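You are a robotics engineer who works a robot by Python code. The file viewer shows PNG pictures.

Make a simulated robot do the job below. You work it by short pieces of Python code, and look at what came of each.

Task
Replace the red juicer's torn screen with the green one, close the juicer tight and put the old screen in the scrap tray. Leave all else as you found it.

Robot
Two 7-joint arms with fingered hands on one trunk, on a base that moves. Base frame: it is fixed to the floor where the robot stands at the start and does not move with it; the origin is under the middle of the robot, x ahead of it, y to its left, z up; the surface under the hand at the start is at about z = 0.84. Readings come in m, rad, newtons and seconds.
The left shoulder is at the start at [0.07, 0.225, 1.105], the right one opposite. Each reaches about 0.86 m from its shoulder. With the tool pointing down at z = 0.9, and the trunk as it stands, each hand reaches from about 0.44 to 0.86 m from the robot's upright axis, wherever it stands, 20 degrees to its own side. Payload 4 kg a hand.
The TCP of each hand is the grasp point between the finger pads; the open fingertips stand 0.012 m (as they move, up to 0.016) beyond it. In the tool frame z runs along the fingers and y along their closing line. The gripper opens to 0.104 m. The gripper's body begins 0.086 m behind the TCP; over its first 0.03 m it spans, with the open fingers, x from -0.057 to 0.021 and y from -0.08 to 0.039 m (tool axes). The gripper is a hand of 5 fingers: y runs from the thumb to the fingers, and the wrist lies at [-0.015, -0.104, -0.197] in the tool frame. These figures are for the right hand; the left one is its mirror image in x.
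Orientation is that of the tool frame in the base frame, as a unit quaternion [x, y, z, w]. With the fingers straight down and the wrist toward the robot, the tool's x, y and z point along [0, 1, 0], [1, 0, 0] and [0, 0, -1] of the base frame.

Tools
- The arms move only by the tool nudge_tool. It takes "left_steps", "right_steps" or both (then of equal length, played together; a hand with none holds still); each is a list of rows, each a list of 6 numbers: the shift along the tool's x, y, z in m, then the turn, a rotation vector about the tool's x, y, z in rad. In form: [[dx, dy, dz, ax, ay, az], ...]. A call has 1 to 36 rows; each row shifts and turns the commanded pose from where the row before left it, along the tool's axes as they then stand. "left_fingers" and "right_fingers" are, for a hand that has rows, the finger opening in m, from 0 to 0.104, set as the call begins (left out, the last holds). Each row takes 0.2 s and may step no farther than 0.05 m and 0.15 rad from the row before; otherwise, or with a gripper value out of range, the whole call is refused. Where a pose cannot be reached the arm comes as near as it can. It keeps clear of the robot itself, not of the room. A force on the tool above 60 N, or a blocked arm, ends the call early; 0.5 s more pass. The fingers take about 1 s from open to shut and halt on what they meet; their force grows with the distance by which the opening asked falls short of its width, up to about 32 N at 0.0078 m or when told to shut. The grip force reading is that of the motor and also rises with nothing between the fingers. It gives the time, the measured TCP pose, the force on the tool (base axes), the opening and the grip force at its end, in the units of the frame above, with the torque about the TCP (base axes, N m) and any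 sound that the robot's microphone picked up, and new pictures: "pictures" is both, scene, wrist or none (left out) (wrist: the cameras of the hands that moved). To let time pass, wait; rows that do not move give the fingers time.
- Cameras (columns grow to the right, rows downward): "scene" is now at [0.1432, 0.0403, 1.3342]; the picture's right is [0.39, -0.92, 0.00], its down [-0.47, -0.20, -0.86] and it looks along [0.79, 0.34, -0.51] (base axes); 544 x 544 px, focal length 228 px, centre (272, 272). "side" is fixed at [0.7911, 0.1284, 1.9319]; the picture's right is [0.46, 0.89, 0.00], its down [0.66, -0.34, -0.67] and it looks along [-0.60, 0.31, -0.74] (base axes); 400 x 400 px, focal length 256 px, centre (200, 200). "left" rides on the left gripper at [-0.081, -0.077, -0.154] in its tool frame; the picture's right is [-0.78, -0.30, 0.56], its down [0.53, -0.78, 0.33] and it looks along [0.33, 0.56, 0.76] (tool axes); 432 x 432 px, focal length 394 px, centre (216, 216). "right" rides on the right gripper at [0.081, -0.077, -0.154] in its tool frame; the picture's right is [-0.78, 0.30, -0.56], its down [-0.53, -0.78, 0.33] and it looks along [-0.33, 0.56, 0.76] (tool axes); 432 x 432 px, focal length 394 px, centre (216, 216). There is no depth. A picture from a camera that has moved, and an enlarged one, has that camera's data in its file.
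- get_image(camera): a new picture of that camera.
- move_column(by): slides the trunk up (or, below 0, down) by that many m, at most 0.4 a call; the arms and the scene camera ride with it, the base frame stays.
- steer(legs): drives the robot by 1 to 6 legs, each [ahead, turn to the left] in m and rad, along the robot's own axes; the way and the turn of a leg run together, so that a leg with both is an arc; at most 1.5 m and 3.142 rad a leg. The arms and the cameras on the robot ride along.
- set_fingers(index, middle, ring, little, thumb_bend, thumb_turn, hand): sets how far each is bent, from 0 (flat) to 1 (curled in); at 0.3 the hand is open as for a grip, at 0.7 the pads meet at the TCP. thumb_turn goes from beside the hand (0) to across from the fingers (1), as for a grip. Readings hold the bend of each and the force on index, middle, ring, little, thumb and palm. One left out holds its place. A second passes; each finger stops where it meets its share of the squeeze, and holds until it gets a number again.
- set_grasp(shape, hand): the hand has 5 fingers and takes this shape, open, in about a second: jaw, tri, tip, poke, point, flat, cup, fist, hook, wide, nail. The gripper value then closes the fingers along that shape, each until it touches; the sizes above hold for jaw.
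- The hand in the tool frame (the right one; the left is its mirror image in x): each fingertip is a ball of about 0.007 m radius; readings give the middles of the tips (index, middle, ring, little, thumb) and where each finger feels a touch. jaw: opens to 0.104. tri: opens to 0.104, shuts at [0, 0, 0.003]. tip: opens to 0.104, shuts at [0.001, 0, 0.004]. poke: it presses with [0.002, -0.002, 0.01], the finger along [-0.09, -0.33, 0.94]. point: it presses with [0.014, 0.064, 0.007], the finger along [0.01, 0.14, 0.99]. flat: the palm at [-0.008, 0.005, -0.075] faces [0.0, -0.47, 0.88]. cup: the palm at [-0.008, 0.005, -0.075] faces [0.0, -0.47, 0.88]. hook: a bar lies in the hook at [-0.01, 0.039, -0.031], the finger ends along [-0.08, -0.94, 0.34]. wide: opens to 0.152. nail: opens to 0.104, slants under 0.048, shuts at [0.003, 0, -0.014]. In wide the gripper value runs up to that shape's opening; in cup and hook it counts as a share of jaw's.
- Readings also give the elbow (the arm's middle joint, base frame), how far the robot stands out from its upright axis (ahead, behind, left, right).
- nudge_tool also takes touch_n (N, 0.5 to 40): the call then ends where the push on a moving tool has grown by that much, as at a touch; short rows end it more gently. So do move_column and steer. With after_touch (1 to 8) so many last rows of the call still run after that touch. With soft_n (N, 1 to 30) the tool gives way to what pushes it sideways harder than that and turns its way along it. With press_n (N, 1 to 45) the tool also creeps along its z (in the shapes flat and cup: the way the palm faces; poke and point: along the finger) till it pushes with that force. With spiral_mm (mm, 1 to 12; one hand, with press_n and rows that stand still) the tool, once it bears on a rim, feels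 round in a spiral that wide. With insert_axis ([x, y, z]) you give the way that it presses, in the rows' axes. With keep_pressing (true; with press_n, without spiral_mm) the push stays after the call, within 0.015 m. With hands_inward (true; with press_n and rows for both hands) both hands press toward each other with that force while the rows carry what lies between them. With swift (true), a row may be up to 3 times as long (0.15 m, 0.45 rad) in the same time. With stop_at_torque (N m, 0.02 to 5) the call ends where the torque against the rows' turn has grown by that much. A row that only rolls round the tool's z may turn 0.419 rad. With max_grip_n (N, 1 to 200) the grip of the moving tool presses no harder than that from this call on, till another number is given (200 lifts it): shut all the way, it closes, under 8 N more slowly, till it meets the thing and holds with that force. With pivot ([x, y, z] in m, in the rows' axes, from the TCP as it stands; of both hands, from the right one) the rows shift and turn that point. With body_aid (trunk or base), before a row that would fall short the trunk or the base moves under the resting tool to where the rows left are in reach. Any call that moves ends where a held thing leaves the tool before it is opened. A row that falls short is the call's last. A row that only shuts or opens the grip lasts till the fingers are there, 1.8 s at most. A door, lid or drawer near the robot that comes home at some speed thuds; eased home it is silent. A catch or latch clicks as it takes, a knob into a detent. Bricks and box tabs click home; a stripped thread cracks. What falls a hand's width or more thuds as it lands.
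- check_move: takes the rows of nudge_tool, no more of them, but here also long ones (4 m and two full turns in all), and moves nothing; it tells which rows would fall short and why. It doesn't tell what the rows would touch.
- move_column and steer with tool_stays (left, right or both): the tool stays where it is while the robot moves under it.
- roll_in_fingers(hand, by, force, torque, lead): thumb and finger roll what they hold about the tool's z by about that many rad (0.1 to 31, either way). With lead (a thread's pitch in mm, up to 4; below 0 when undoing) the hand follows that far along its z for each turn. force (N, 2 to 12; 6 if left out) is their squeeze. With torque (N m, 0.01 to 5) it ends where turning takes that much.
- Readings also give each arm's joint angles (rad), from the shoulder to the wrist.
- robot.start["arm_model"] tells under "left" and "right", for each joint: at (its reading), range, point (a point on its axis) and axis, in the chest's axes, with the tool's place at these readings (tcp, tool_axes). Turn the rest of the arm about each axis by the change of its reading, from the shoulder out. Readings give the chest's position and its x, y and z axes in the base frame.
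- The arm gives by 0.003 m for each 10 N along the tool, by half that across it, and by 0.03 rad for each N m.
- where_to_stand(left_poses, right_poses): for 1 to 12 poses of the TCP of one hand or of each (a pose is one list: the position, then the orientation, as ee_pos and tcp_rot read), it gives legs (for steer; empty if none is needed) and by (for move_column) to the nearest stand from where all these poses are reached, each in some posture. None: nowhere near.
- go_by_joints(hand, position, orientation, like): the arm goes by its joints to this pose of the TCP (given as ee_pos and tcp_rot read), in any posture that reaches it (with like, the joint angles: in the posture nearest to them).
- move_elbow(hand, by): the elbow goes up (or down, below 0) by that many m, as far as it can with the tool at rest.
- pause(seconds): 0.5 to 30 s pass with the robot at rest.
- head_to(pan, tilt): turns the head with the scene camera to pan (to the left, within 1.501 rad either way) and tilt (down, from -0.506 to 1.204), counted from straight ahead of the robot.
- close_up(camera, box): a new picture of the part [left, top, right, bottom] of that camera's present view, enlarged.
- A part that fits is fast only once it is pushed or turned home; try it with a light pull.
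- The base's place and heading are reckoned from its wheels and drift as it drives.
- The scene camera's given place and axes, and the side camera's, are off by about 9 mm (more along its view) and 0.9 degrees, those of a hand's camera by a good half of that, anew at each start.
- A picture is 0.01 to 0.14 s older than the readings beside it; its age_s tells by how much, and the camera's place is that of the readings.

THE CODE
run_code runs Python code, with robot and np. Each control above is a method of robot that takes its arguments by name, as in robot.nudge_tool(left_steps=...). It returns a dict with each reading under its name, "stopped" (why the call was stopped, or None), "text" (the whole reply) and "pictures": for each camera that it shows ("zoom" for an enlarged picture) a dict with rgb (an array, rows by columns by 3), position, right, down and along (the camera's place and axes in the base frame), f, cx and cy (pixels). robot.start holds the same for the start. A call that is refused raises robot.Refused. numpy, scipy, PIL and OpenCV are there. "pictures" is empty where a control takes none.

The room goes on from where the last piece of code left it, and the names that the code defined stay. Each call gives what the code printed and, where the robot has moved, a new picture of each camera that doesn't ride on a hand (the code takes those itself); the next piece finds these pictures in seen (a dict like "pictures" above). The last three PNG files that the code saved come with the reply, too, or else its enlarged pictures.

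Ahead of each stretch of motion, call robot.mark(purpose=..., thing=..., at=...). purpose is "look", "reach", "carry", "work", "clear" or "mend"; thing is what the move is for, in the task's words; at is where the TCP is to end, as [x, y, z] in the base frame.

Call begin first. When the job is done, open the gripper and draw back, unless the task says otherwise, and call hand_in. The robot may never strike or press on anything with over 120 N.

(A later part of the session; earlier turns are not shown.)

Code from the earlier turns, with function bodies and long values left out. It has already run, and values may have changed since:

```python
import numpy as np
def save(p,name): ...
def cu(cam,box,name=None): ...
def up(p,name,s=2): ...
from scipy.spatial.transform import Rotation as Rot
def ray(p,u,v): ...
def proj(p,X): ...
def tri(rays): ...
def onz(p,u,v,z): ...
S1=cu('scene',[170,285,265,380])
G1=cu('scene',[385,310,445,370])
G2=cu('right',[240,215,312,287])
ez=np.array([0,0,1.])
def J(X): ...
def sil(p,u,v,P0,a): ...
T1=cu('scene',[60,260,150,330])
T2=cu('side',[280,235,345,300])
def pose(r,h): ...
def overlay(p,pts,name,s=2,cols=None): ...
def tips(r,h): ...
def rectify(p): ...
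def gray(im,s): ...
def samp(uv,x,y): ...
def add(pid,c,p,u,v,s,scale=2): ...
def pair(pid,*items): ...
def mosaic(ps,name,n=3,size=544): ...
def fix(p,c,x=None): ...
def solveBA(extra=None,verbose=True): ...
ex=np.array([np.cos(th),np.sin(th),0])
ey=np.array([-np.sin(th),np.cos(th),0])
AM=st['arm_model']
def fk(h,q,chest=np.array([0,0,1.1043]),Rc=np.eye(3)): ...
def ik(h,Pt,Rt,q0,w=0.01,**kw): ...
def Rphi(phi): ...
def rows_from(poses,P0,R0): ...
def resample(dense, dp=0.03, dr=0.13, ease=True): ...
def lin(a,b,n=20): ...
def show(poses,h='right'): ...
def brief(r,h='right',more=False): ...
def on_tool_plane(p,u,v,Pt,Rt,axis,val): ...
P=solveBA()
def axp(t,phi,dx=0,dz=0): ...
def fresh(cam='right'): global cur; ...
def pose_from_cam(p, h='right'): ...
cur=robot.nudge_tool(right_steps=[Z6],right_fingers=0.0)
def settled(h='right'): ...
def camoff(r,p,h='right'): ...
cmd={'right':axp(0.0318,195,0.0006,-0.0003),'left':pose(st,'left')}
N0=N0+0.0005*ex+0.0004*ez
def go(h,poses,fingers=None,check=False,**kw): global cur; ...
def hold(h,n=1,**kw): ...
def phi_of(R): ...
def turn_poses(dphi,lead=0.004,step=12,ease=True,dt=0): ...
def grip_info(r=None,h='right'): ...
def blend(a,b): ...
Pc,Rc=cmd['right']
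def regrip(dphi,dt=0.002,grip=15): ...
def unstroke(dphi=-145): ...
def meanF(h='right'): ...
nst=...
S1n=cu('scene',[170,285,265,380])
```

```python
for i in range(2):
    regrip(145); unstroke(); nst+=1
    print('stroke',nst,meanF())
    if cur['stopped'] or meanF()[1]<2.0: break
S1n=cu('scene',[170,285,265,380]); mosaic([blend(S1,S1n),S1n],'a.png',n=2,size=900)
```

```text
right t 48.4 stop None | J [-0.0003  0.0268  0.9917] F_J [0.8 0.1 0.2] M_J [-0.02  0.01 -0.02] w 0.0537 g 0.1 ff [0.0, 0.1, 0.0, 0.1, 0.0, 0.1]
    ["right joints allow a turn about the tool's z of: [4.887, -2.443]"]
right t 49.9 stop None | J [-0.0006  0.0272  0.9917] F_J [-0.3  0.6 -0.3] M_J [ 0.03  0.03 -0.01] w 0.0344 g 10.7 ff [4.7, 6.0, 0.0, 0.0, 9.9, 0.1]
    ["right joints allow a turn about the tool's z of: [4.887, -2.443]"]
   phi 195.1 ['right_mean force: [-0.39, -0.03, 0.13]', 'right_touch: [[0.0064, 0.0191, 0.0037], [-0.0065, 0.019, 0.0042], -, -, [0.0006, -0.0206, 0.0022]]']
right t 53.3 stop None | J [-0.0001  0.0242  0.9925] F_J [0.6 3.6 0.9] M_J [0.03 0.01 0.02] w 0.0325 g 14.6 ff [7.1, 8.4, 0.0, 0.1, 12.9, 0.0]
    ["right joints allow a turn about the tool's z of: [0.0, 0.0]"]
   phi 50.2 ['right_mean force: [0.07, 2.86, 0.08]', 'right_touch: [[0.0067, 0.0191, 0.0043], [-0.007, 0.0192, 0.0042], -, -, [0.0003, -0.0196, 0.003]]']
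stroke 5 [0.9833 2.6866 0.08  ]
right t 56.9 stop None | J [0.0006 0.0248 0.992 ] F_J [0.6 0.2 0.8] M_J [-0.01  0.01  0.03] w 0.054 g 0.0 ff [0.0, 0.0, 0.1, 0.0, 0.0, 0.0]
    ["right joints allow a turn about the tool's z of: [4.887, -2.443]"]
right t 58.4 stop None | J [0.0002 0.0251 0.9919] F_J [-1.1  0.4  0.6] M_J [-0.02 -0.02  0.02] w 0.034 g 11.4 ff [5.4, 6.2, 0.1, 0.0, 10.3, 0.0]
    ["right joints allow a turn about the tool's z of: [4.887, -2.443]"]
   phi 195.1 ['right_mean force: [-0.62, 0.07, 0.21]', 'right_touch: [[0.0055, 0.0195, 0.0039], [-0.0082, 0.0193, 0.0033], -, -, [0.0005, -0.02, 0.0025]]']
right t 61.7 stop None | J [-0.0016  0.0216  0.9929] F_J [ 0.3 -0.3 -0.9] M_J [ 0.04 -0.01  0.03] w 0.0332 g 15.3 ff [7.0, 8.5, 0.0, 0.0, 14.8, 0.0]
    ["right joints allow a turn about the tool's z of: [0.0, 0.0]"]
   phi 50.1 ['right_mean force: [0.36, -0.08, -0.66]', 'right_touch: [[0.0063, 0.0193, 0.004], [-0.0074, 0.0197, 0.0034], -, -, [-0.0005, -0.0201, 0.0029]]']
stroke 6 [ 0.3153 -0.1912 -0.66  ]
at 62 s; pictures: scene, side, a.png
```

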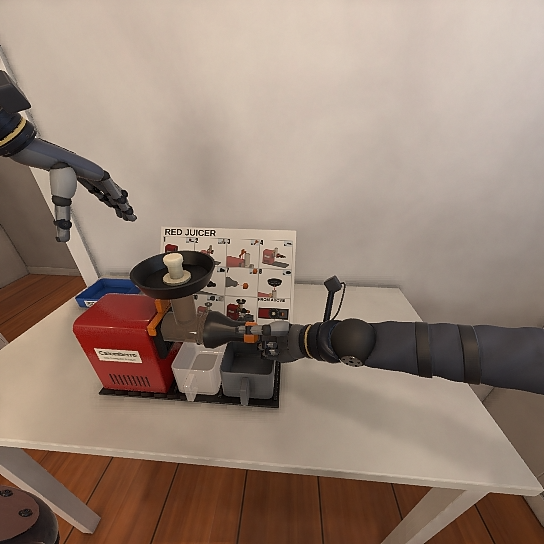

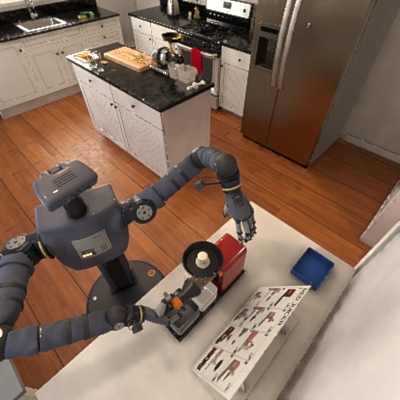

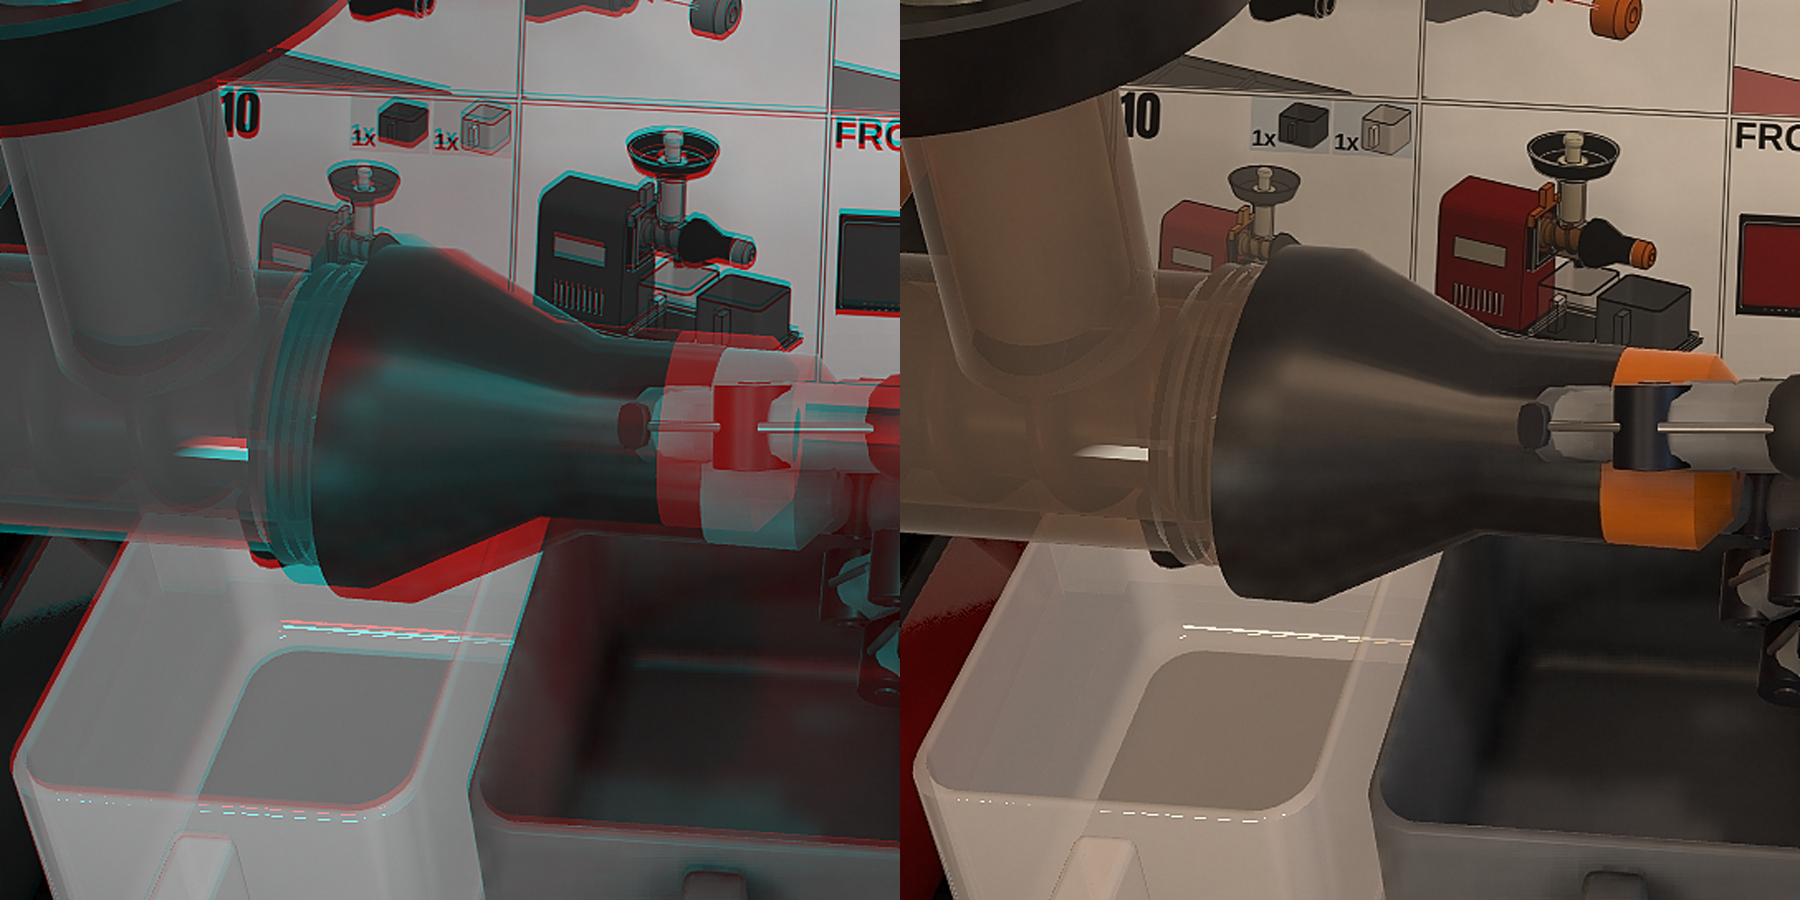

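```python
cap_off_pose=cmd['right']; print(J(cap_off_pose[0]),phi_of(cap_off_pose[1]))
Wcap0=cu('right',[60,180,340,432]); 
Pc,Rc=cmd['right']
def rollq(R,d): return R@Rot.from_rotvec([0,0,np.radians(d)]).as_matrix()
ps=[(Pc-d*ey+dz*ez,rollq(Rc,dr)) for d,dz,dr in [(0.004,0,0),(0.010,0,-2),(0.018,0,-7),(0.028,0.002,-12),(0.040,0.004,-14),(0.055,0.007,-14),(0.070,0.010,-14),(0.08,0.012,-14)]]
cap_spot=N0-0.19*ey; cap_spot[2]=0.914
robot.mark(purpose='carry',thing="juicer's black cap (to the table)",at=cap_spot.tolist())
go('right',ps); grip_info()
S1n=cu('scene',[170,275,290,395]); Dz=cu('side',[145,262,212,329]); up(S1n,'a.png'); up(Dz,'b.png'); Wz=cu('right',[60,180,340,432]); mosaic([Wcap0,Wz],'c.png',n=2,size=640)
```

```text
[0.0003 0.0221 0.9933] 50.0
right t 63.8 stop None | J [-0.002  -0.0593  1.0051] F_J [-0.1  0.8 -0.8] M_J [-0.02  0.02  0.  ] w 0.033 g 15.7 ff [5.9, 9.4, 0.0, 0.0, 14.4, 0.0]
    ["right joints allow a turn about the tool's z of: [0.0, -3.316]"]
   phi 36.6 ['right_touch: [[0.0076, 0.0175, 0.0025], [-0.0078, 0.0206, 0.0043], -, -, [-0.0003, -0.019, 0.0026]]']
at 64 s; pictures: scene, side, a.png, b.png, c.png
```

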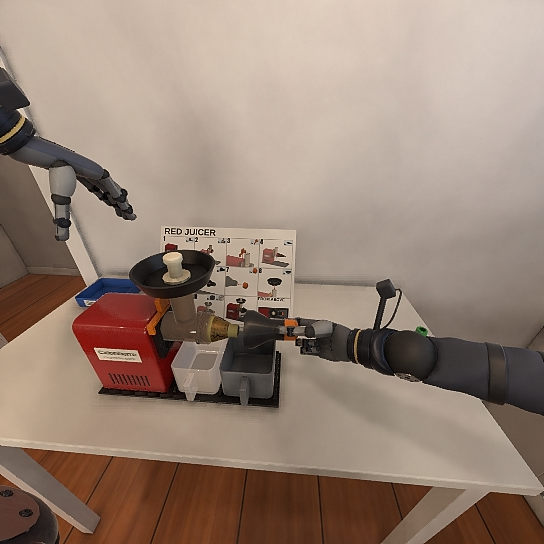

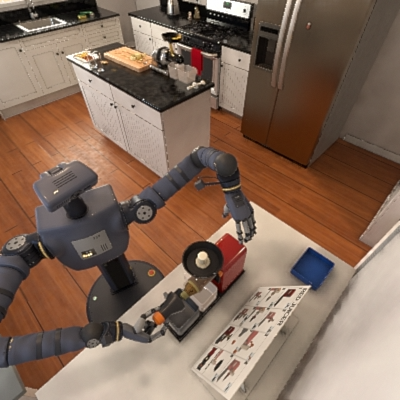

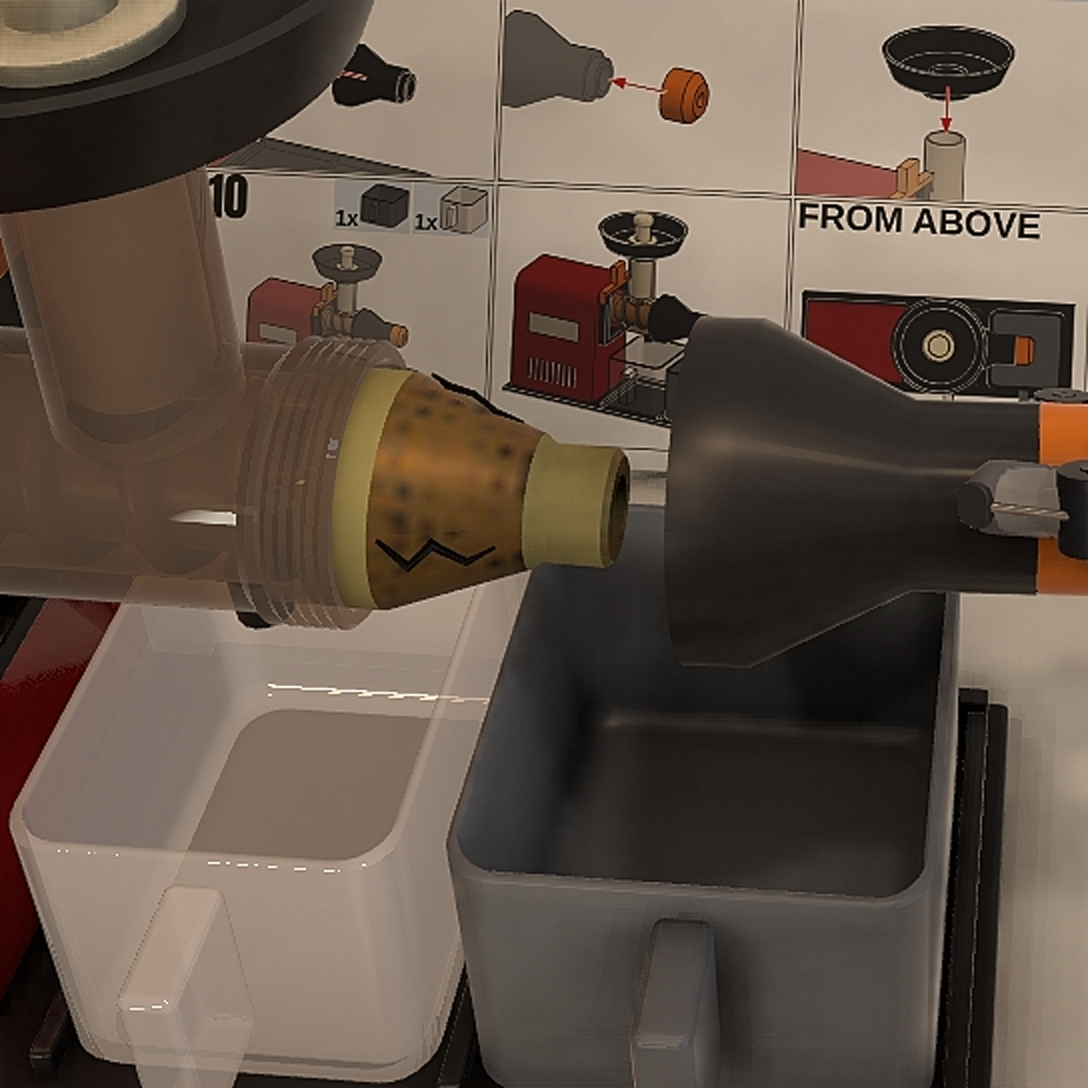

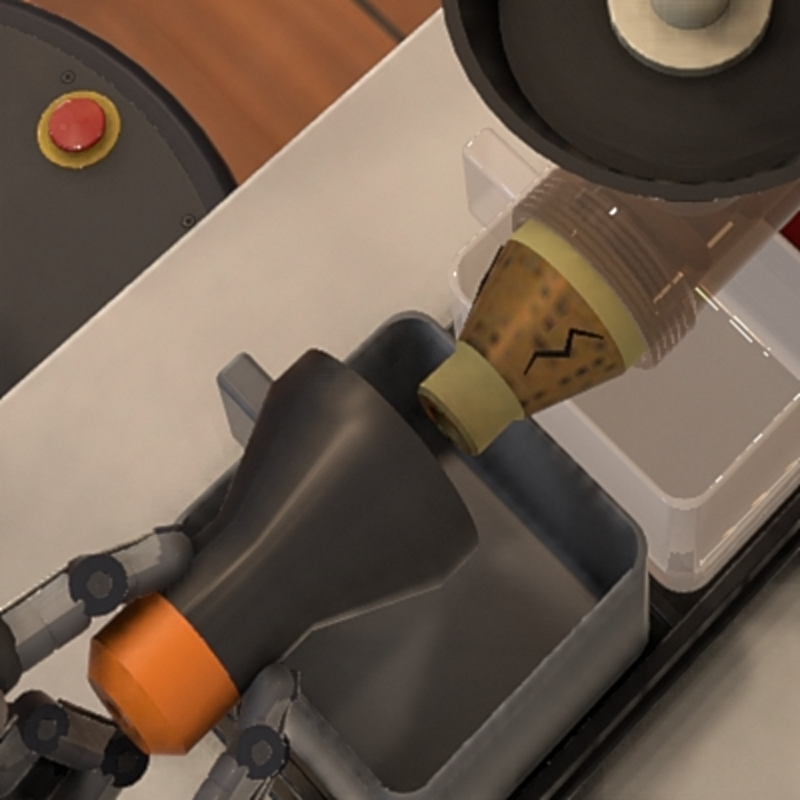

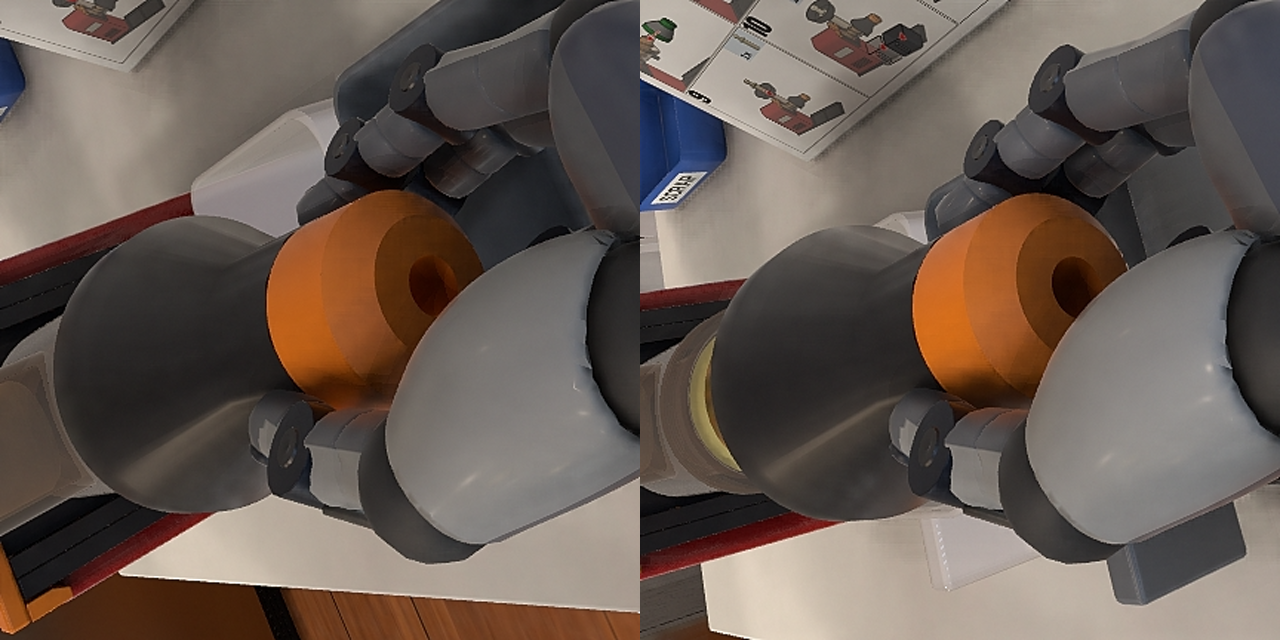

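```python
Sc,Dc=fix(S1n,'scene'),fix(Dz,'side')
Sold,Dold=S1n,Dz
X,e=tri([ray(Sc,621/2,507/2),ray(Dc,441/2,417/2)]); print('old tip',J(X),e)
for nm,pts in dict(top=[(615,446),(556,443),(545,434),(415,371),(380,368),(380,340),(305,337)],bot=[(608,568),(535,565),(526,570),(385,609),(352,607),(355,627),(280,624)]).items():
    print(nm,[np.round(sil(Sc,u/2,v/2,N0,ey),4).tolist() for u,v in pts])
for nm,pts in dict(top=[(420,385),(456,350),(458,342),(510,238),(528,220),(514,208),(555,168)],bot=[(480,453),(516,420),(527,417),(628,369),(645,350),(655,365),(694,326)]).items():
    print(nm,[np.round(sil(Dc,u/2,v/2,N0,ey),4).tolist() for u,v in pts])
T1c,T2c=fix(T1,'scene'),fix(T2,'side')
tc=[onz(T2c,u/2,v/2,0.88) for u,v in [(360,148),(675,355),(472,645),(155,410)]]; print([np.round(J(x),3) for x in tc]); TRAY=np.mean(tc,0); print(TRAY,J(TRAY))
ql=np.array(cur['left_joint angles'])
def Rleft(beta,psi,gam=0):
    # fingers down, wrist toward the robot; tilted by beta toward the juicer's axis, then swung by psi about that axis
    R0=np.stack([ey,ex,-ez],1)
    return Rot.from_rotvec(ey*np.radians(psi)).as_matrix()@Rot.from_rotvec(ex*np.radians(beta)).as_matrix()@R0@Rot.from_rotvec([0,0,np.radians(gam)]).as_matrix()
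rng=np.random.default_rng(0)
lo,hi=np.array(AM['left']['range']).T
for beta in (0,30,45,60,90):
  for psi in (-20,0,30,60):
    Rt=Rleft(beta,psi); Pt=N0+0.042*ey
    q,e=ik('left',Pt,Rt,ql)
    pts=fk('left',q)[2]
    print(beta,psi,np.round(q,2),round(e,3),'elbow',np.round(J(pts[3]),2),'wrist',np.round(J(pts[5]),2))
```

```text
old tip [-0.0035  0.033   0.9927] [np.float64(0.00043076622493768503), np.float64(0.00043076622493772363)]
top [[0.0357, 0.0111], [0.0497, 0.011], [0.0525, 0.013], [0.0847, 0.0258], [0.0932, 0.0261], [0.0937, 0.0326], [0.1119, 0.0324]]
bot [[0.0347, -0.0163], [0.0517, -0.0166], [0.0537, -0.0178], [0.0852, -0.0282], [0.093, -0.0282], [0.0916, -0.0325], [0.1091, -0.0329]]
top [[0.0347, -0.0146], [0.0498, -0.0147], [0.0519, -0.016], [0.0852, -0.028], [0.0932, -0.0281], [0.0923, -0.0338], [0.1107, -0.0341]]
bot [[0.0351, 0.0124], [0.0497, 0.013], [0.0528, 0.0146], [0.0859, 0.0259], [0.0939, 0.0255], [0.093, 0.0309], [0.1105, 0.031]]
[array([0.217, 0.636, 0.88 ]), array([0.342, 0.637, 0.88 ]), array([0.341, 0.485, 0.88 ]), array([0.218, 0.486, 0.88 ])]
[0.5377 0.8255 0.88  ] [0.2797 0.5612 0.88  ]
0 -20 [-0.5   2.38  0.63  2.46  1.05 -1.27  1.98] 0.283 elbow [-0.16  0.31  1.31] wrist [-0.13  0.04  1.16]
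0 0 [-0.36  2.35  0.52  2.37  1.4  -1.06  1.69] 0.0 elbow [-0.19  0.33  1.32] wrist [-0.1   0.06  1.19]
0 30 [-0.44  2.52  0.4   1.96  2.21 -1.04  0.99] 0.0 elbow [-0.17  0.28  1.34] wrist [0.01 0.06 1.22]
0 60 [-0.79  2.52  0.55  1.54  2.53 -1.49  0.71] 0.0 elbow [-0.1   0.25  1.28] wrist [0.12 0.06 1.18]
30 -20 [-0.96  2.52  1.05  2.41  1.08 -1.96  1.84] 0.068 elbow [-0.08  0.24  1.25] wrist [-0.16 -0.04  1.13]
30 0 [-0.82  2.52  0.98  2.22  1.4  -1.71  1.56] 0.0 elbow [-0.1   0.25  1.29] wrist [-0.1  -0.04  1.17]
30 30 [-0.86  2.52  0.95  1.87  1.81 -1.65  1.06] 0.0 elbow [-0.09  0.24  1.28] wrist [-0.   -0.04  1.2 ]
30 60 [-1.1   2.52  1.08  1.52  2.05 -1.89  0.7 ] 0.085 elbow [-0.06  0.23  1.22] wrist [ 0.1  -0.03  1.18]
45 -20 [-0.94  2.52  1.01  2.35  1.1  -1.96  1.68] 0.428 elbow [-0.08  0.24  1.26] wrist [-0.14 -0.04  1.13]
45 0 [-1.02  2.52  1.14  2.19  1.31 -1.96  1.42] 0.199 elbow [-0.07  0.23  1.24] wrist [-0.1  -0.06  1.15]
45 30 [-1.1   2.52  1.23  1.89  1.6  -1.96  1.01] 0.095 elbow [-0.06  0.23  1.22] wrist [-0.02 -0.07  1.18]
45 60 [-1.1   2.52  1.12  1.64  1.92 -1.93  0.62] 0.298 elbow [-0.06  0.23  1.22] wrist [ 0.06 -0.05  1.18]
60 -20 [-0.93  2.52  0.96  2.32  1.09 -1.96  1.53] 0.799 elbow [-0.08  0.24  1.26] wrist [-0.13 -0.04  1.12]
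60 0 [-0.99  2.52  1.07  2.2   1.26 -1.96  1.28] 0.563 elbow [-0.07  0.24  1.25] wrist [-0.1  -0.06  1.14]
60 30 [-1.09  2.52  1.17  1.97  1.51 -1.96  0.89] 0.397 elbow [-0.06  0.23  1.23] wrist [-0.04 -0.07  1.16]
60 60 [-1.1   2.52  1.15  1.76  1.79 -1.96  0.51] 0.483 elbow [-0.06  0.23  1.22] wrist [ 0.03 -0.06  1.17]
90 -20 [-0.9   2.52  0.83  2.31  0.97 -1.96  1.2 ] 1.537 elbow [-0.08  0.24  1.26] wrist [-0.11 -0.02  1.1 ]
90 0 [-0.96  2.52  0.92  2.26  1.06 -1.96  0.96] 1.252 elbow [-0.08  0.24  1.25] wrist [-0.1  -0.04  1.11]
90 30 [-1.05  2.52  1.06  2.16  1.26 -1.96  0.59] 0.923 elbow [-0.07  0.23  1.23] wrist [-0.08 -0.06  1.13]
90 60 [-1.1   2.52  1.14  2.02  1.49 -1.96  0.23] 0.756 elbow [-0.06  0.23  1.22] wrist [-0.05 -0.07  1.14]
at 64 s; pictures: none, as the robot has not moved
```

```python
from scipy.interpolate import PchipInterpolator, CubicSpline
from scipy.spatial.transform import RotationSpline, Slerp
def W(x,t,z): 
    p=N0+x*ex+t*ey; p=p.copy(); p[2]=z; return p
def spline(keys,n=80):
    d=[0]
    for (a,A),(b,B) in zip(keys,keys[1:]): d.append(d[-1]+np.linalg.norm(b-a)+0.15*np.linalg.norm(Rot.from_matrix(A.T@B).as_rotvec())+1e-6)
    s=np.linspace(0,d[-1],n+1)
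    Pp=PchipInterpolator(d,np.array([k[0] for k in keys]))(s)
    q=np.array([Rot.from_matrix(k[1]).as_quat() for k in keys])
    for i in range(1,len(q)):
        if q[i]@q[i-1]<0: q[i]*=-1
    Q=Rot.from_quat(PchipInterpolator(d,q)(s)).as_matrix()
    return list(zip(Pp,Q))
def rx(deg): return Rot.from_rotvec(ex*np.radians(deg)).as_matrix()
Pc,Rc=cmd['right']
keys=[(Pc,Rc),(W(0,-0.13,1.022),rx(-25)@Rc),(W(0,-0.18,0.99),rx(-70)@Rc),(W(0,-0.19,0.95),rx(-90)@Rc),(W(0,-0.19,0.928),rx(-90)@Rc)]
ps=resample(spline(keys),dp=0.025,dr=0.13); print(len(ps))
ang=np.linspace(0,2*np.pi,24)
rim=np.stack([0.038*np.cos(ang),0.038*np.sin(ang),np.full(24,0.075)],1)
for p_,R_ in ps:
    Xs=np.array([J(x) for x in p_+rim@R_.T]); i=Xs[:,2].argmin(); print(np.round(J(p_),3),'lowest',np.round(Xs[i],3),'max t',round(Xs[:,1].max(),3))
go('right',ps,check=True)
```

```text
16
[ 0.    -0.068  1.009] lowest [0.002 0.005 0.968] max t 0.008
[ 0.    -0.09   1.016] lowest [ 0.002 -0.021  0.967] max t -0.01
[ 0.    -0.109  1.02 ] lowest [ 0.002 -0.047  0.964] max t -0.026
[ 0.    -0.124  1.022] lowest [ 0.002 -0.069  0.958] max t -0.041
[-0.    -0.136  1.022] lowest [ 0.002 -0.089  0.952] max t -0.052
[-0.    -0.146  1.019] lowest [ 0.002 -0.107  0.945] max t -0.063
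[-0.    -0.154  1.015] lowest [ 0.002 -0.124  0.937] max t -0.073
[-0.    -0.162  1.011] lowest [ 0.002 -0.141  0.929] max t -0.084
[-0.    -0.168  1.005] lowest [ 0.002 -0.157  0.922] max t -0.094
[-0.    -0.174  0.999] lowest [ 0.002 -0.172  0.915] max t -0.105
[-0.    -0.179  0.992] lowest [ 0.002 -0.187  0.908] max t -0.116
[-0.    -0.183  0.984] lowest [ 0.002 -0.201  0.902] max t -0.127
[ 0.    -0.186  0.976] lowest [ 0.002 -0.213  0.896] max t -0.138
[ 0.    -0.189  0.961] lowest [ 0.002 -0.225  0.885] max t -0.15
[-0.    -0.19   0.939] lowest [ 0.022 -0.159  0.864] max t -0.152
[-0.    -0.19   0.928] lowest [-0.008 -0.227  0.853] max t -0.152
every row is in reach
right fingertips at the last pose, as now bent (base frame): [[0.535, 0.025, 0.924], [0.532, 0.008, 0.924], [0.499, 0.001, 0.993], [0.496, -0.011, 0.999], [0.488, 0.03, 0.925]]
at 64 s; pictures: scene, side
```

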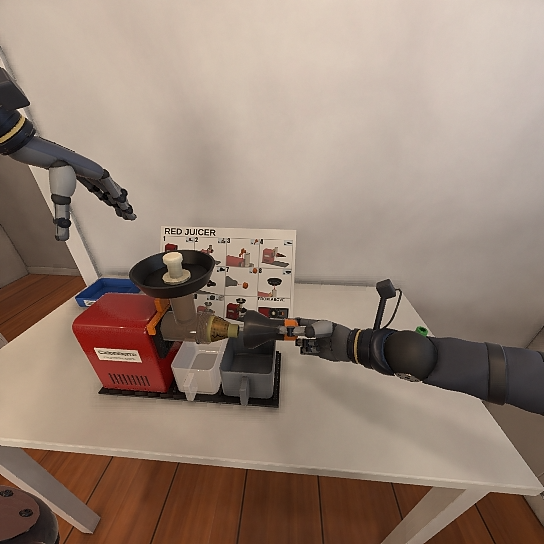

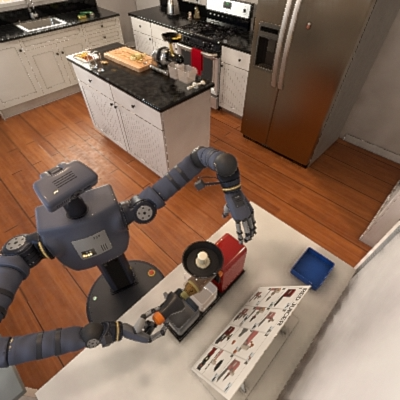

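```python
go('right',ps)
Pc,Rc=cmd['right']
go('right',[(Pc-d*ez,Rc) for d in np.arange(0.003,0.0241,0.003)],touch_n=2.5); grip_info()
Sz=cu('scene',[280,290,380,390]); Wz=cu('right',[60,150,342,432]); mosaic([Sz,Wz],'a.png',n=2,size=700)
```

```text
right t 68.6 stop None | J [-0.0024 -0.1905  0.9285] F_J [ 0.2  0.5 -0.8] M_J [ 0.04  0.01 -0.01] w 0.0325 g 14.8 ff [6.7, 8.9, 0.1, 0.1, 14.9, 0.0]
    ["right joints allow a turn about the tool's z of: [4.887, -1.396]"]
right t 70.5 stop stopped in row 7 (right hand): the force on the tool changed by as much as was asked; the commanded pose now lies on the row's line, as far along as the tool got | J [-0.0026 -0.1903  0.9142] F_J [ 0.3 -0.3 -0.7] M_J [ 0.01 -0.    0.  ] w 0.0325 g 14.7 ff [7.1, 8.9, 0.0, 0.0, 15.1, 0.1]
    ["right joints allow a turn about the tool's z of: [4.887, -1.396]", "stopped in row 7 (right hand): the force on the tool changed by as much as was asked; the commanded pose now lies on the row's line, as far along as the tool got"]
   phi 90.5 ['right_touch: [[0.0068, 0.0181, 0.0037], [-0.0082, 0.0203, 0.0044], -, -, [0.0006, -0.0205, 0.0032]]']
at 70 s; pictures: scene, side, a.png
```

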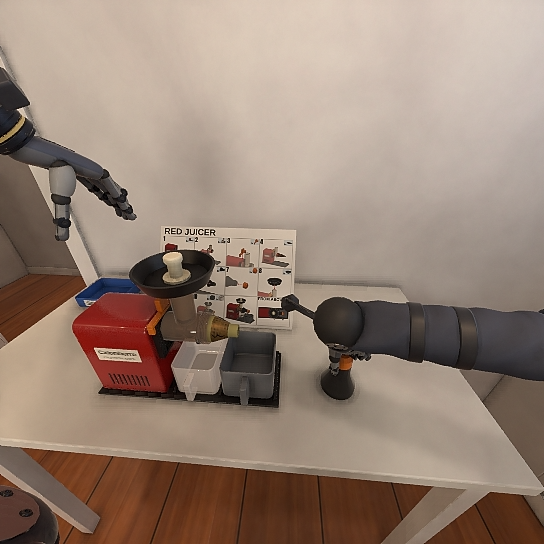

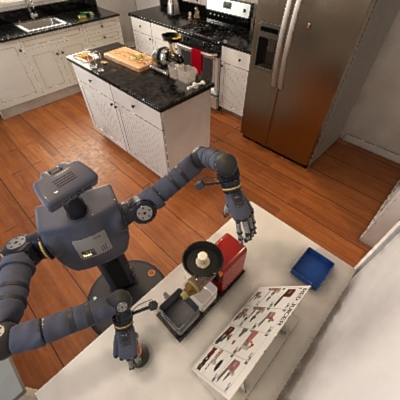

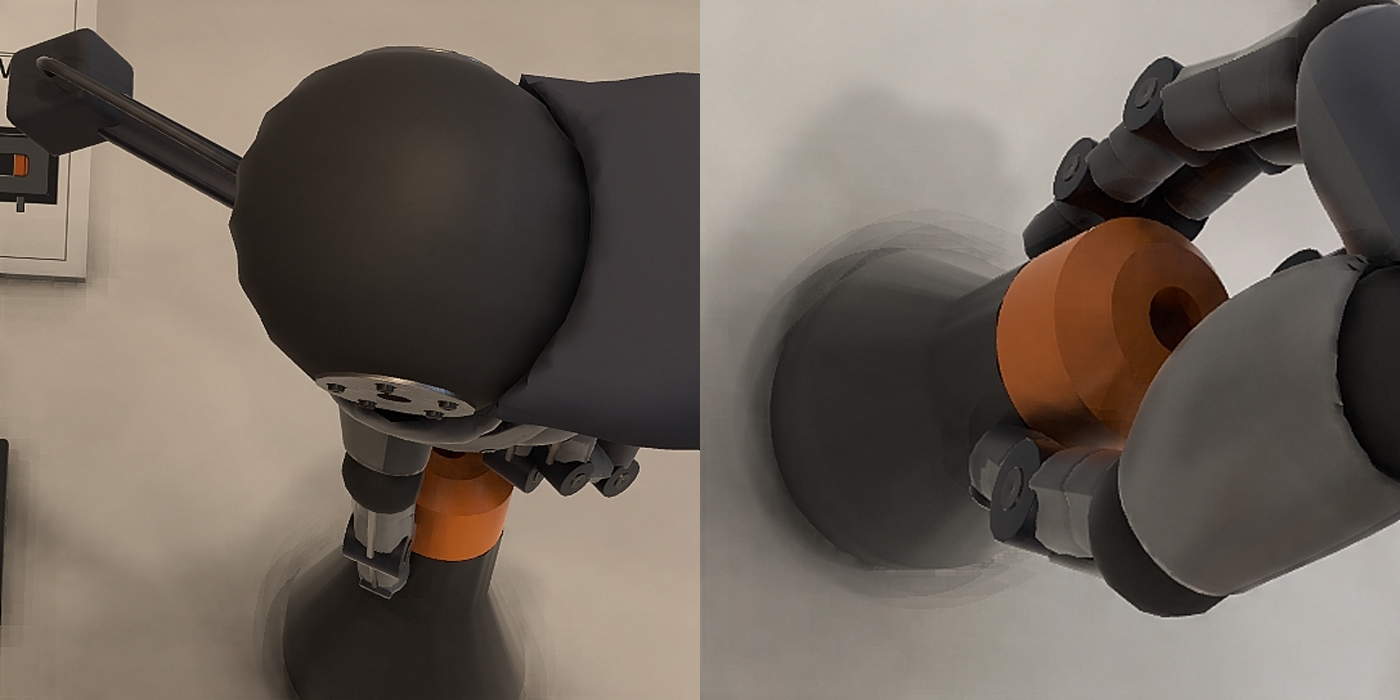

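```python
cmd['right']=(W(-0.002,-0.1902,0.914),Rc); cap_set=cmd['right']
RL=Rleft(24,0)
GL=W(-0.003,0.047,0.9927)-0.004*RL[:,2]
PL0,RL0=cmd['left']
preL=GL-0.07*RL[:,2]
keysL=[(PL0,RL0),(W(-0.02,0.13,1.225),Rleft(8,0,8)),(W(-0.01,0.0,1.17),Rleft(22,0)),(GL-0.12*RL[:,2],RL),(preL,RL)]
pl=resample(spline(keysL),dp=0.03,dr=0.13); print(len(pl))
test=pl+[(GL,RL),(GL-0.035*ey,RL),(GL-0.065*ey+0.005*ez,RL),(GL-0.07*ey+0.05*ez,RL)]
go('left',test,check=True)
q=np.array(cur['left_joint angles'])
for p_,R_ in test[::2]+test[-4:]:
    q,e=ik('left',p_,R_,q); pts=fk('left',q)[2]; print(np.round(J(p_),3),np.round(q,2),round(e,3),np.round(J(pts[3]),2))
```

```text
16
every row is in reach
left fingertips at the last pose, as now bent (base frame): [[0.514, 0.195, 1.041], [0.51, 0.21, 1.047], [0.506, 0.224, 1.058], [0.502, 0.229, 1.081], [0.401, 0.163, 1.044]]
[0.014 0.256 1.213] [ 0.45  2.02  0.2   1.75  1.98 -1.48  0.26] 0.0 [-0.3   0.44  1.24]
[-0.001  0.204  1.222] [ 0.35  2.17  0.28  1.85  2.03 -1.42  0.45] 0.0 [-0.31  0.41  1.29]
[-0.015  0.151  1.225] [ 0.26  2.34  0.37  1.92  2.07 -1.37  0.63] 0.0 [-0.32  0.38  1.34]
[-0.024  0.098  1.222] [ 0.15  2.52  0.48  1.94  2.1  -1.34  0.8 ] 0.0 [-0.32  0.33  1.38]
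[-0.021  0.046  1.207] [-0.15  2.52  0.84  1.93  1.93 -1.56  1.06] 0.0 [-0.25  0.3   1.38]
[-0.012  0.002  1.177] [-0.7   2.52  1.4   1.9   1.64 -1.96  1.27] 0.007 [-0.13  0.25  1.32]
[-0.004 -0.003  1.123] [-0.83  2.52  1.41  1.98  1.55 -1.96  1.35] 0.018 [-0.1   0.24  1.29]
[-0.003  0.01   1.072] [-0.9   2.47  1.35  2.1   1.48 -1.91  1.44] 0.0 [-0.09  0.25  1.27]
[-0.003  0.045  0.996] [-1.01  2.35  1.24  2.27  1.31 -1.84  1.53] 0.0 [-0.09  0.28  1.23]
[-0.003 -0.02   1.001] [-1.1   2.52  1.36  2.14  1.34 -1.88  1.58] 0.076 [-0.06  0.23  1.23]
[-0.003  0.045  0.996] [-1.08  2.33  1.32  2.27  1.29 -1.89  1.52] 0.0 [-0.08  0.29  1.21]
[-0.003  0.01   0.996] [-1.1   2.45  1.33  2.2   1.32 -1.9   1.57] 0.0 [-0.07  0.25  1.22]
[-0.003 -0.02   1.001] [-1.1   2.52  1.36  2.14  1.34 -1.88  1.58] 0.076 [-0.06  0.23  1.23]
[-0.003 -0.025  1.046] [-1.08  2.52  1.47  2.09  1.39 -1.96  1.5 ] 0.099 [-0.07  0.23  1.24]
at 70 s; pictures: scene, side
```

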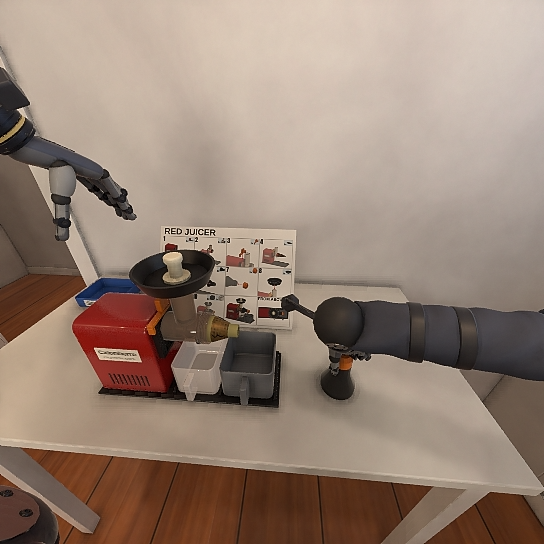

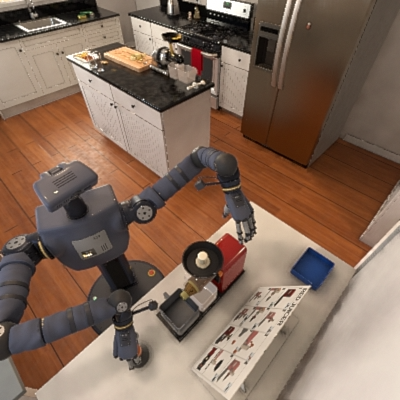

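```python
def go2(pl,pr,fl=None,fr=None,check=False,**kw):
    global cur
    n=max(len(pl),len(pr)); pl=pl+[pl[-1]]*(n-len(pl)); pr=pr+[pr[-1]]*(n-len(pr))
    a=dict(left_steps=rows_from(pl,*cmd['left']),right_steps=rows_from(pr,*cmd['right']))
    if check: print(robot.check_move(**a)['text']); return
    if fl is not None: a['left_fingers']=fl
    if fr is not None: a['right_fingers']=fr
    cur=robot.nudge_tool(**a,**kw); brief(cur,'left'); brief(cur,'right')
    for h,p in(('left',pl),('right',pr)): cmd[h]=pose(cur,h) if cur['stopped'] else p[-1]
    return cur
RL=Rleft(22,0); GL=W(-0.003,0.046,0.9927)-0.004*RL[:,2]; preL=GL-0.055*RL[:,2]-0.004*ey
keysL=[(PL0,RL0),(W(-0.02,0.13,1.225),Rleft(6,0,8)),(W(-0.012,0.012,1.17),Rleft(16,0)),(W(-0.004,0.005,1.10),Rleft(21,0)),(preL,RL)]
pl=resample(spline(keysL),dp=0.03,dr=0.13)
Pc,Rc=cmd['right']; GT=P['gtop'].copy()
keysR=[(Pc,Rc),(Pc+0.04*ez,Rc),(Pc+0.065*ez+0.2*(GT-Pc)*[1,1,0],Rc),(GT+0.045*ez,Rc)]
pr=resample(spline(keysR),dp=0.025,dr=0.13); print(len(pl),len(pr))
robot.mark(purpose='clear',thing="juicer's black cap",at=(Pc+0.04*ez).tolist())
hold('right',fingers=0.054)
robot.mark(purpose='reach',thing='torn screen (left hand) and green screen (right hand)',at=GL.tolist())
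cur=robot.set_grasp(shape='tri',hand='left')
go2(pl,pr,fl=0.05); brief(cur,'left',True); print(J(np.array(cur['left_elbow'])))
Wl=robot.get_image(camera='left')['pictures']['left']; Wr=robot.get_image(camera='right')['pictures']['right']
overlay(fix(Wl,'left'),[W(-0.0035,0.033,0.9927),W(-0.003,0.05,0.9927),*tips(cur,'left')],'a.png'); overlay(fix(Wr,'right'),[GT,*tips(cur,'right')],'b.png')
up(cu('side',[140,215,250,325]),'c.png')
```

```text
16 15
right t 72.0 stop None | J [-0.0025 -0.1904  0.9131] F_J [0.2 0.3 0.1] M_J [0.   0.   0.01] w 0.0532 g 0.1 ff [0.0, 0.0, 0.0, 0.0, 0.0, 0.1]
    ["right joints allow a turn about the tool's z of: [4.887, -1.396]"]
left t 76.7 stop None | J [-0.0031  0.0208  1.0482] F_J [ 0.  -0.9 -0.3] M_J [-0.   -0.03 -0.03] w 0.0497 g 0.0 ff [0.0, 0.0, 0.0, 0.1, 0.0, 0.1]
    ["left joints allow a turn about the tool's z of: [2.793, -0.349]", "right joints allow a turn about the tool's z of: [1.047, -0.698]"]
right t 76.7 stop None | J [ 0.1246 -0.4285  0.949 ] F_J [0.  0.4 0.4] M_J [-0.01 -0.01  0.02] w 0.0535 g 0.0 ff [0.1, 0.0, 0.0, 0.0, 0.0, 0.0]
    ["left joints allow a turn about the tool's z of: [2.793, -0.349]", "right joints allow a turn about the tool's z of: [1.047, -0.698]"]
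left t 76.7 stop None | J [-0.0031  0.0208  1.0482] F_J [ 0.  -0.9 -0.3] M_J [-0.   -0.03 -0.03] w 0.0497 g 0.0 ff [0.0, 0.0, 0.0, 0.1, 0.0, 0.1]
    ["left joints allow a turn about the tool's z of: [2.793, -0.349]", "right joints allow a turn about the tool's z of: [1.047, -0.698]"]
    q [-0.663, 2.492, 1.019, 2.175, 1.548, -1.63, 1.506] tips [[-0.0083, 0.0325, 0.0035], [0.0093, 0.032, 0.0037], [0.0248, -0.007, -0.055], [0.0368, -0.0082, -0.0609], [0.0001, -0.0318, 0.0028]] chest [0.0004, 0.0004, 1.1067] base [0.0019, -0.0043, -0.002]
[-0.1308  0.262   1.3156]
at 77 s; pictures: scene, side, a.png, b.png, c.png
```

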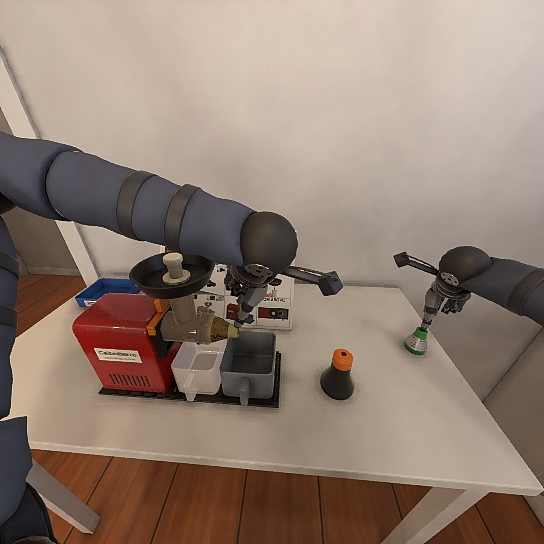

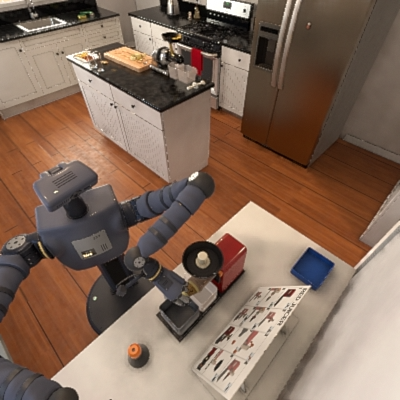

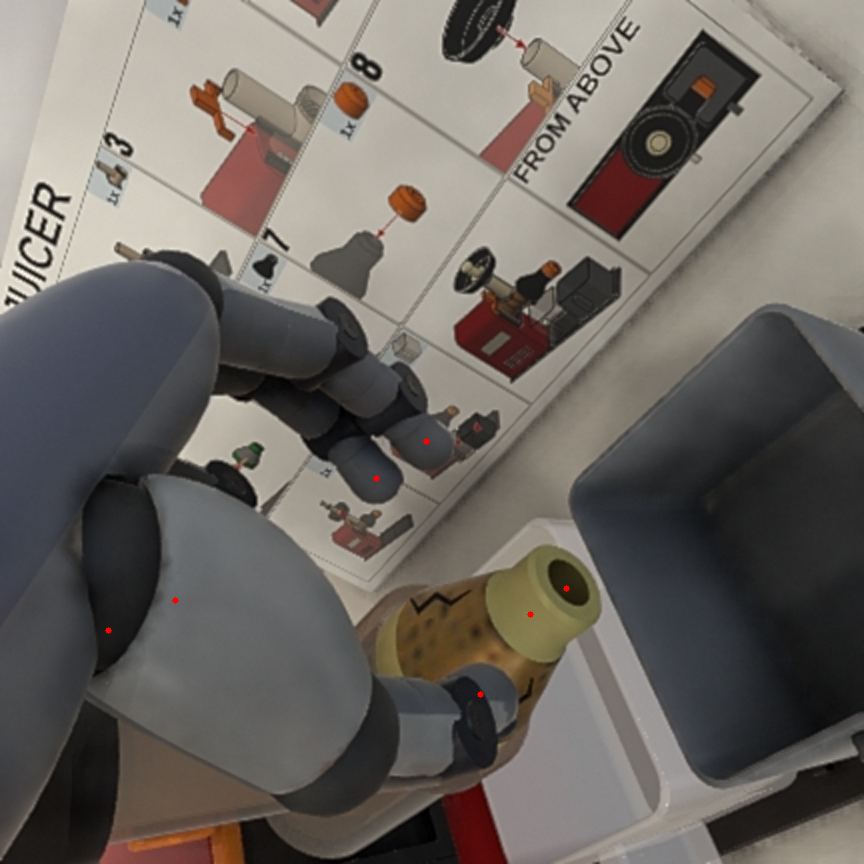

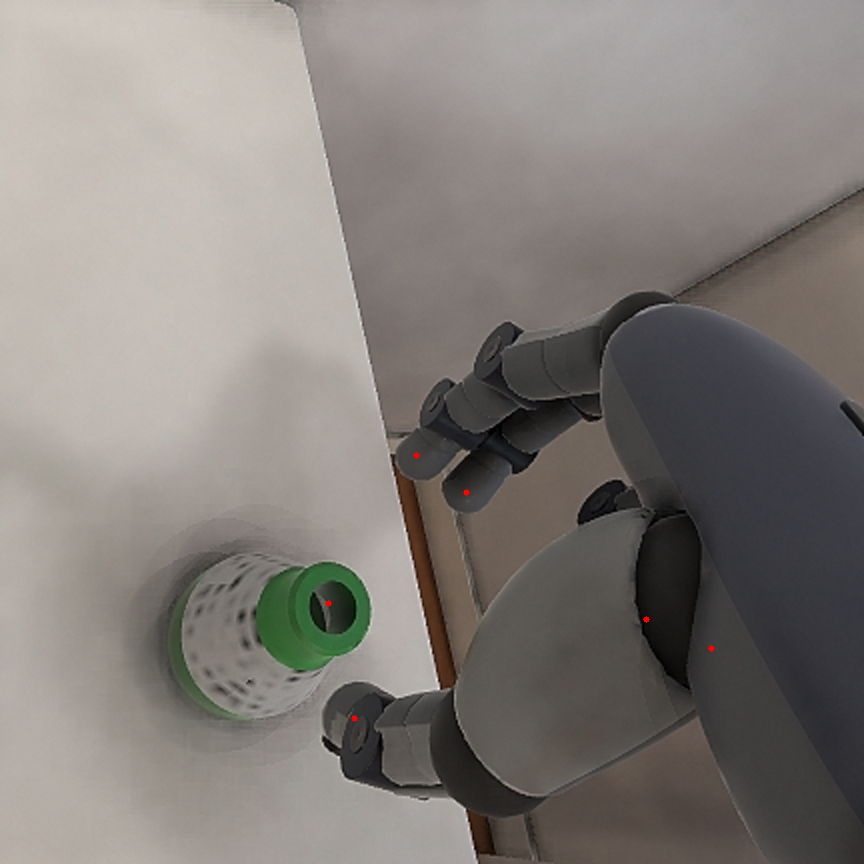

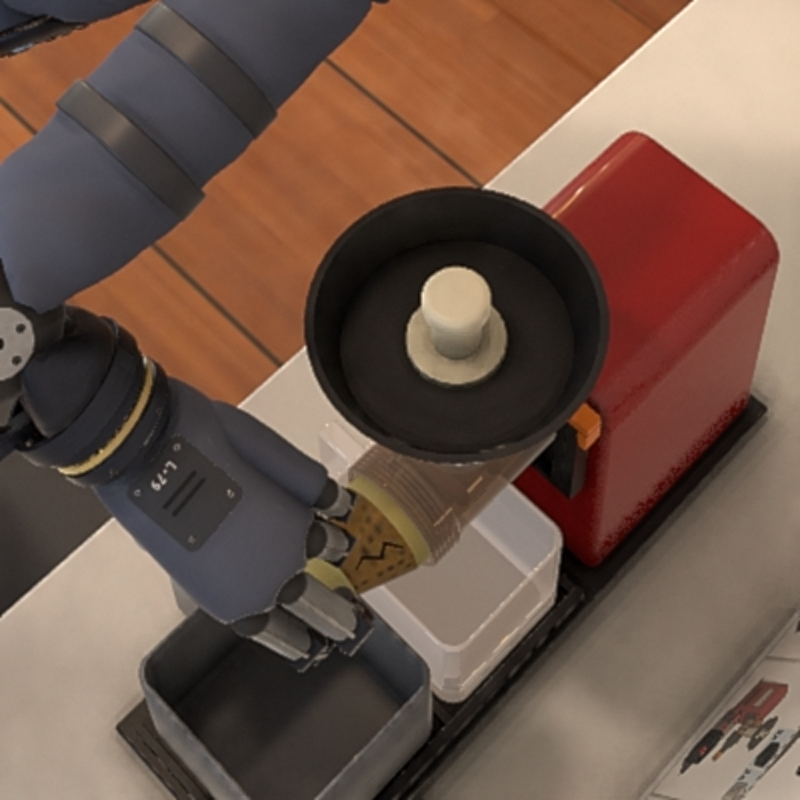

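```python
Gz=cu('right',[75,260,195,380]); Gzc=fix(Gz,'right')
im=np.asarray(Gz['rgb']).astype(int)
X,e=tri([ray(fix(G1,'scene'),682/2,353/2),ray(fix(Wr,'right'),333/2,608/2),ray(fix(G2,'right'),625/2,302/2)]); print(X,e,X-GT)
print(onz(fix(Wr,'right'),333/2,608/2,0.906)-GT)
Pr_,Rr_=cmd['right']
o,d=ray(fix(Wr,'right'),333/2,608/2); print('ray in tool',Rr_.T@(o-Pr_),Rr_.T@d)
circ=lambda c,r,a=ex,b=ey,n=24:[c+r*(np.cos(t)*a+np.sin(t)*b) for t in np.linspace(0,2*np.pi,n,endpoint=False)]
overlay(Gzc,circ(X,0.0137)+circ(X-0.068*ez,0.027)+circ(X-0.021*ez,0.0155),'a.png')
```

```text
[ 0.7082 -0.1617  0.9062] [np.float64(0.0004889522268784264), np.float64(0.0011904515388694438), np.float64(0.0007758141412390359)] [-0.001 -0.     0.001]
[-0.0012 -0.0014  0.0008]
ray in tool [ 0.0812 -0.0788 -0.1607] [-0.3536  0.3331  0.874 ]
at 77 s; pictures: a.png
```

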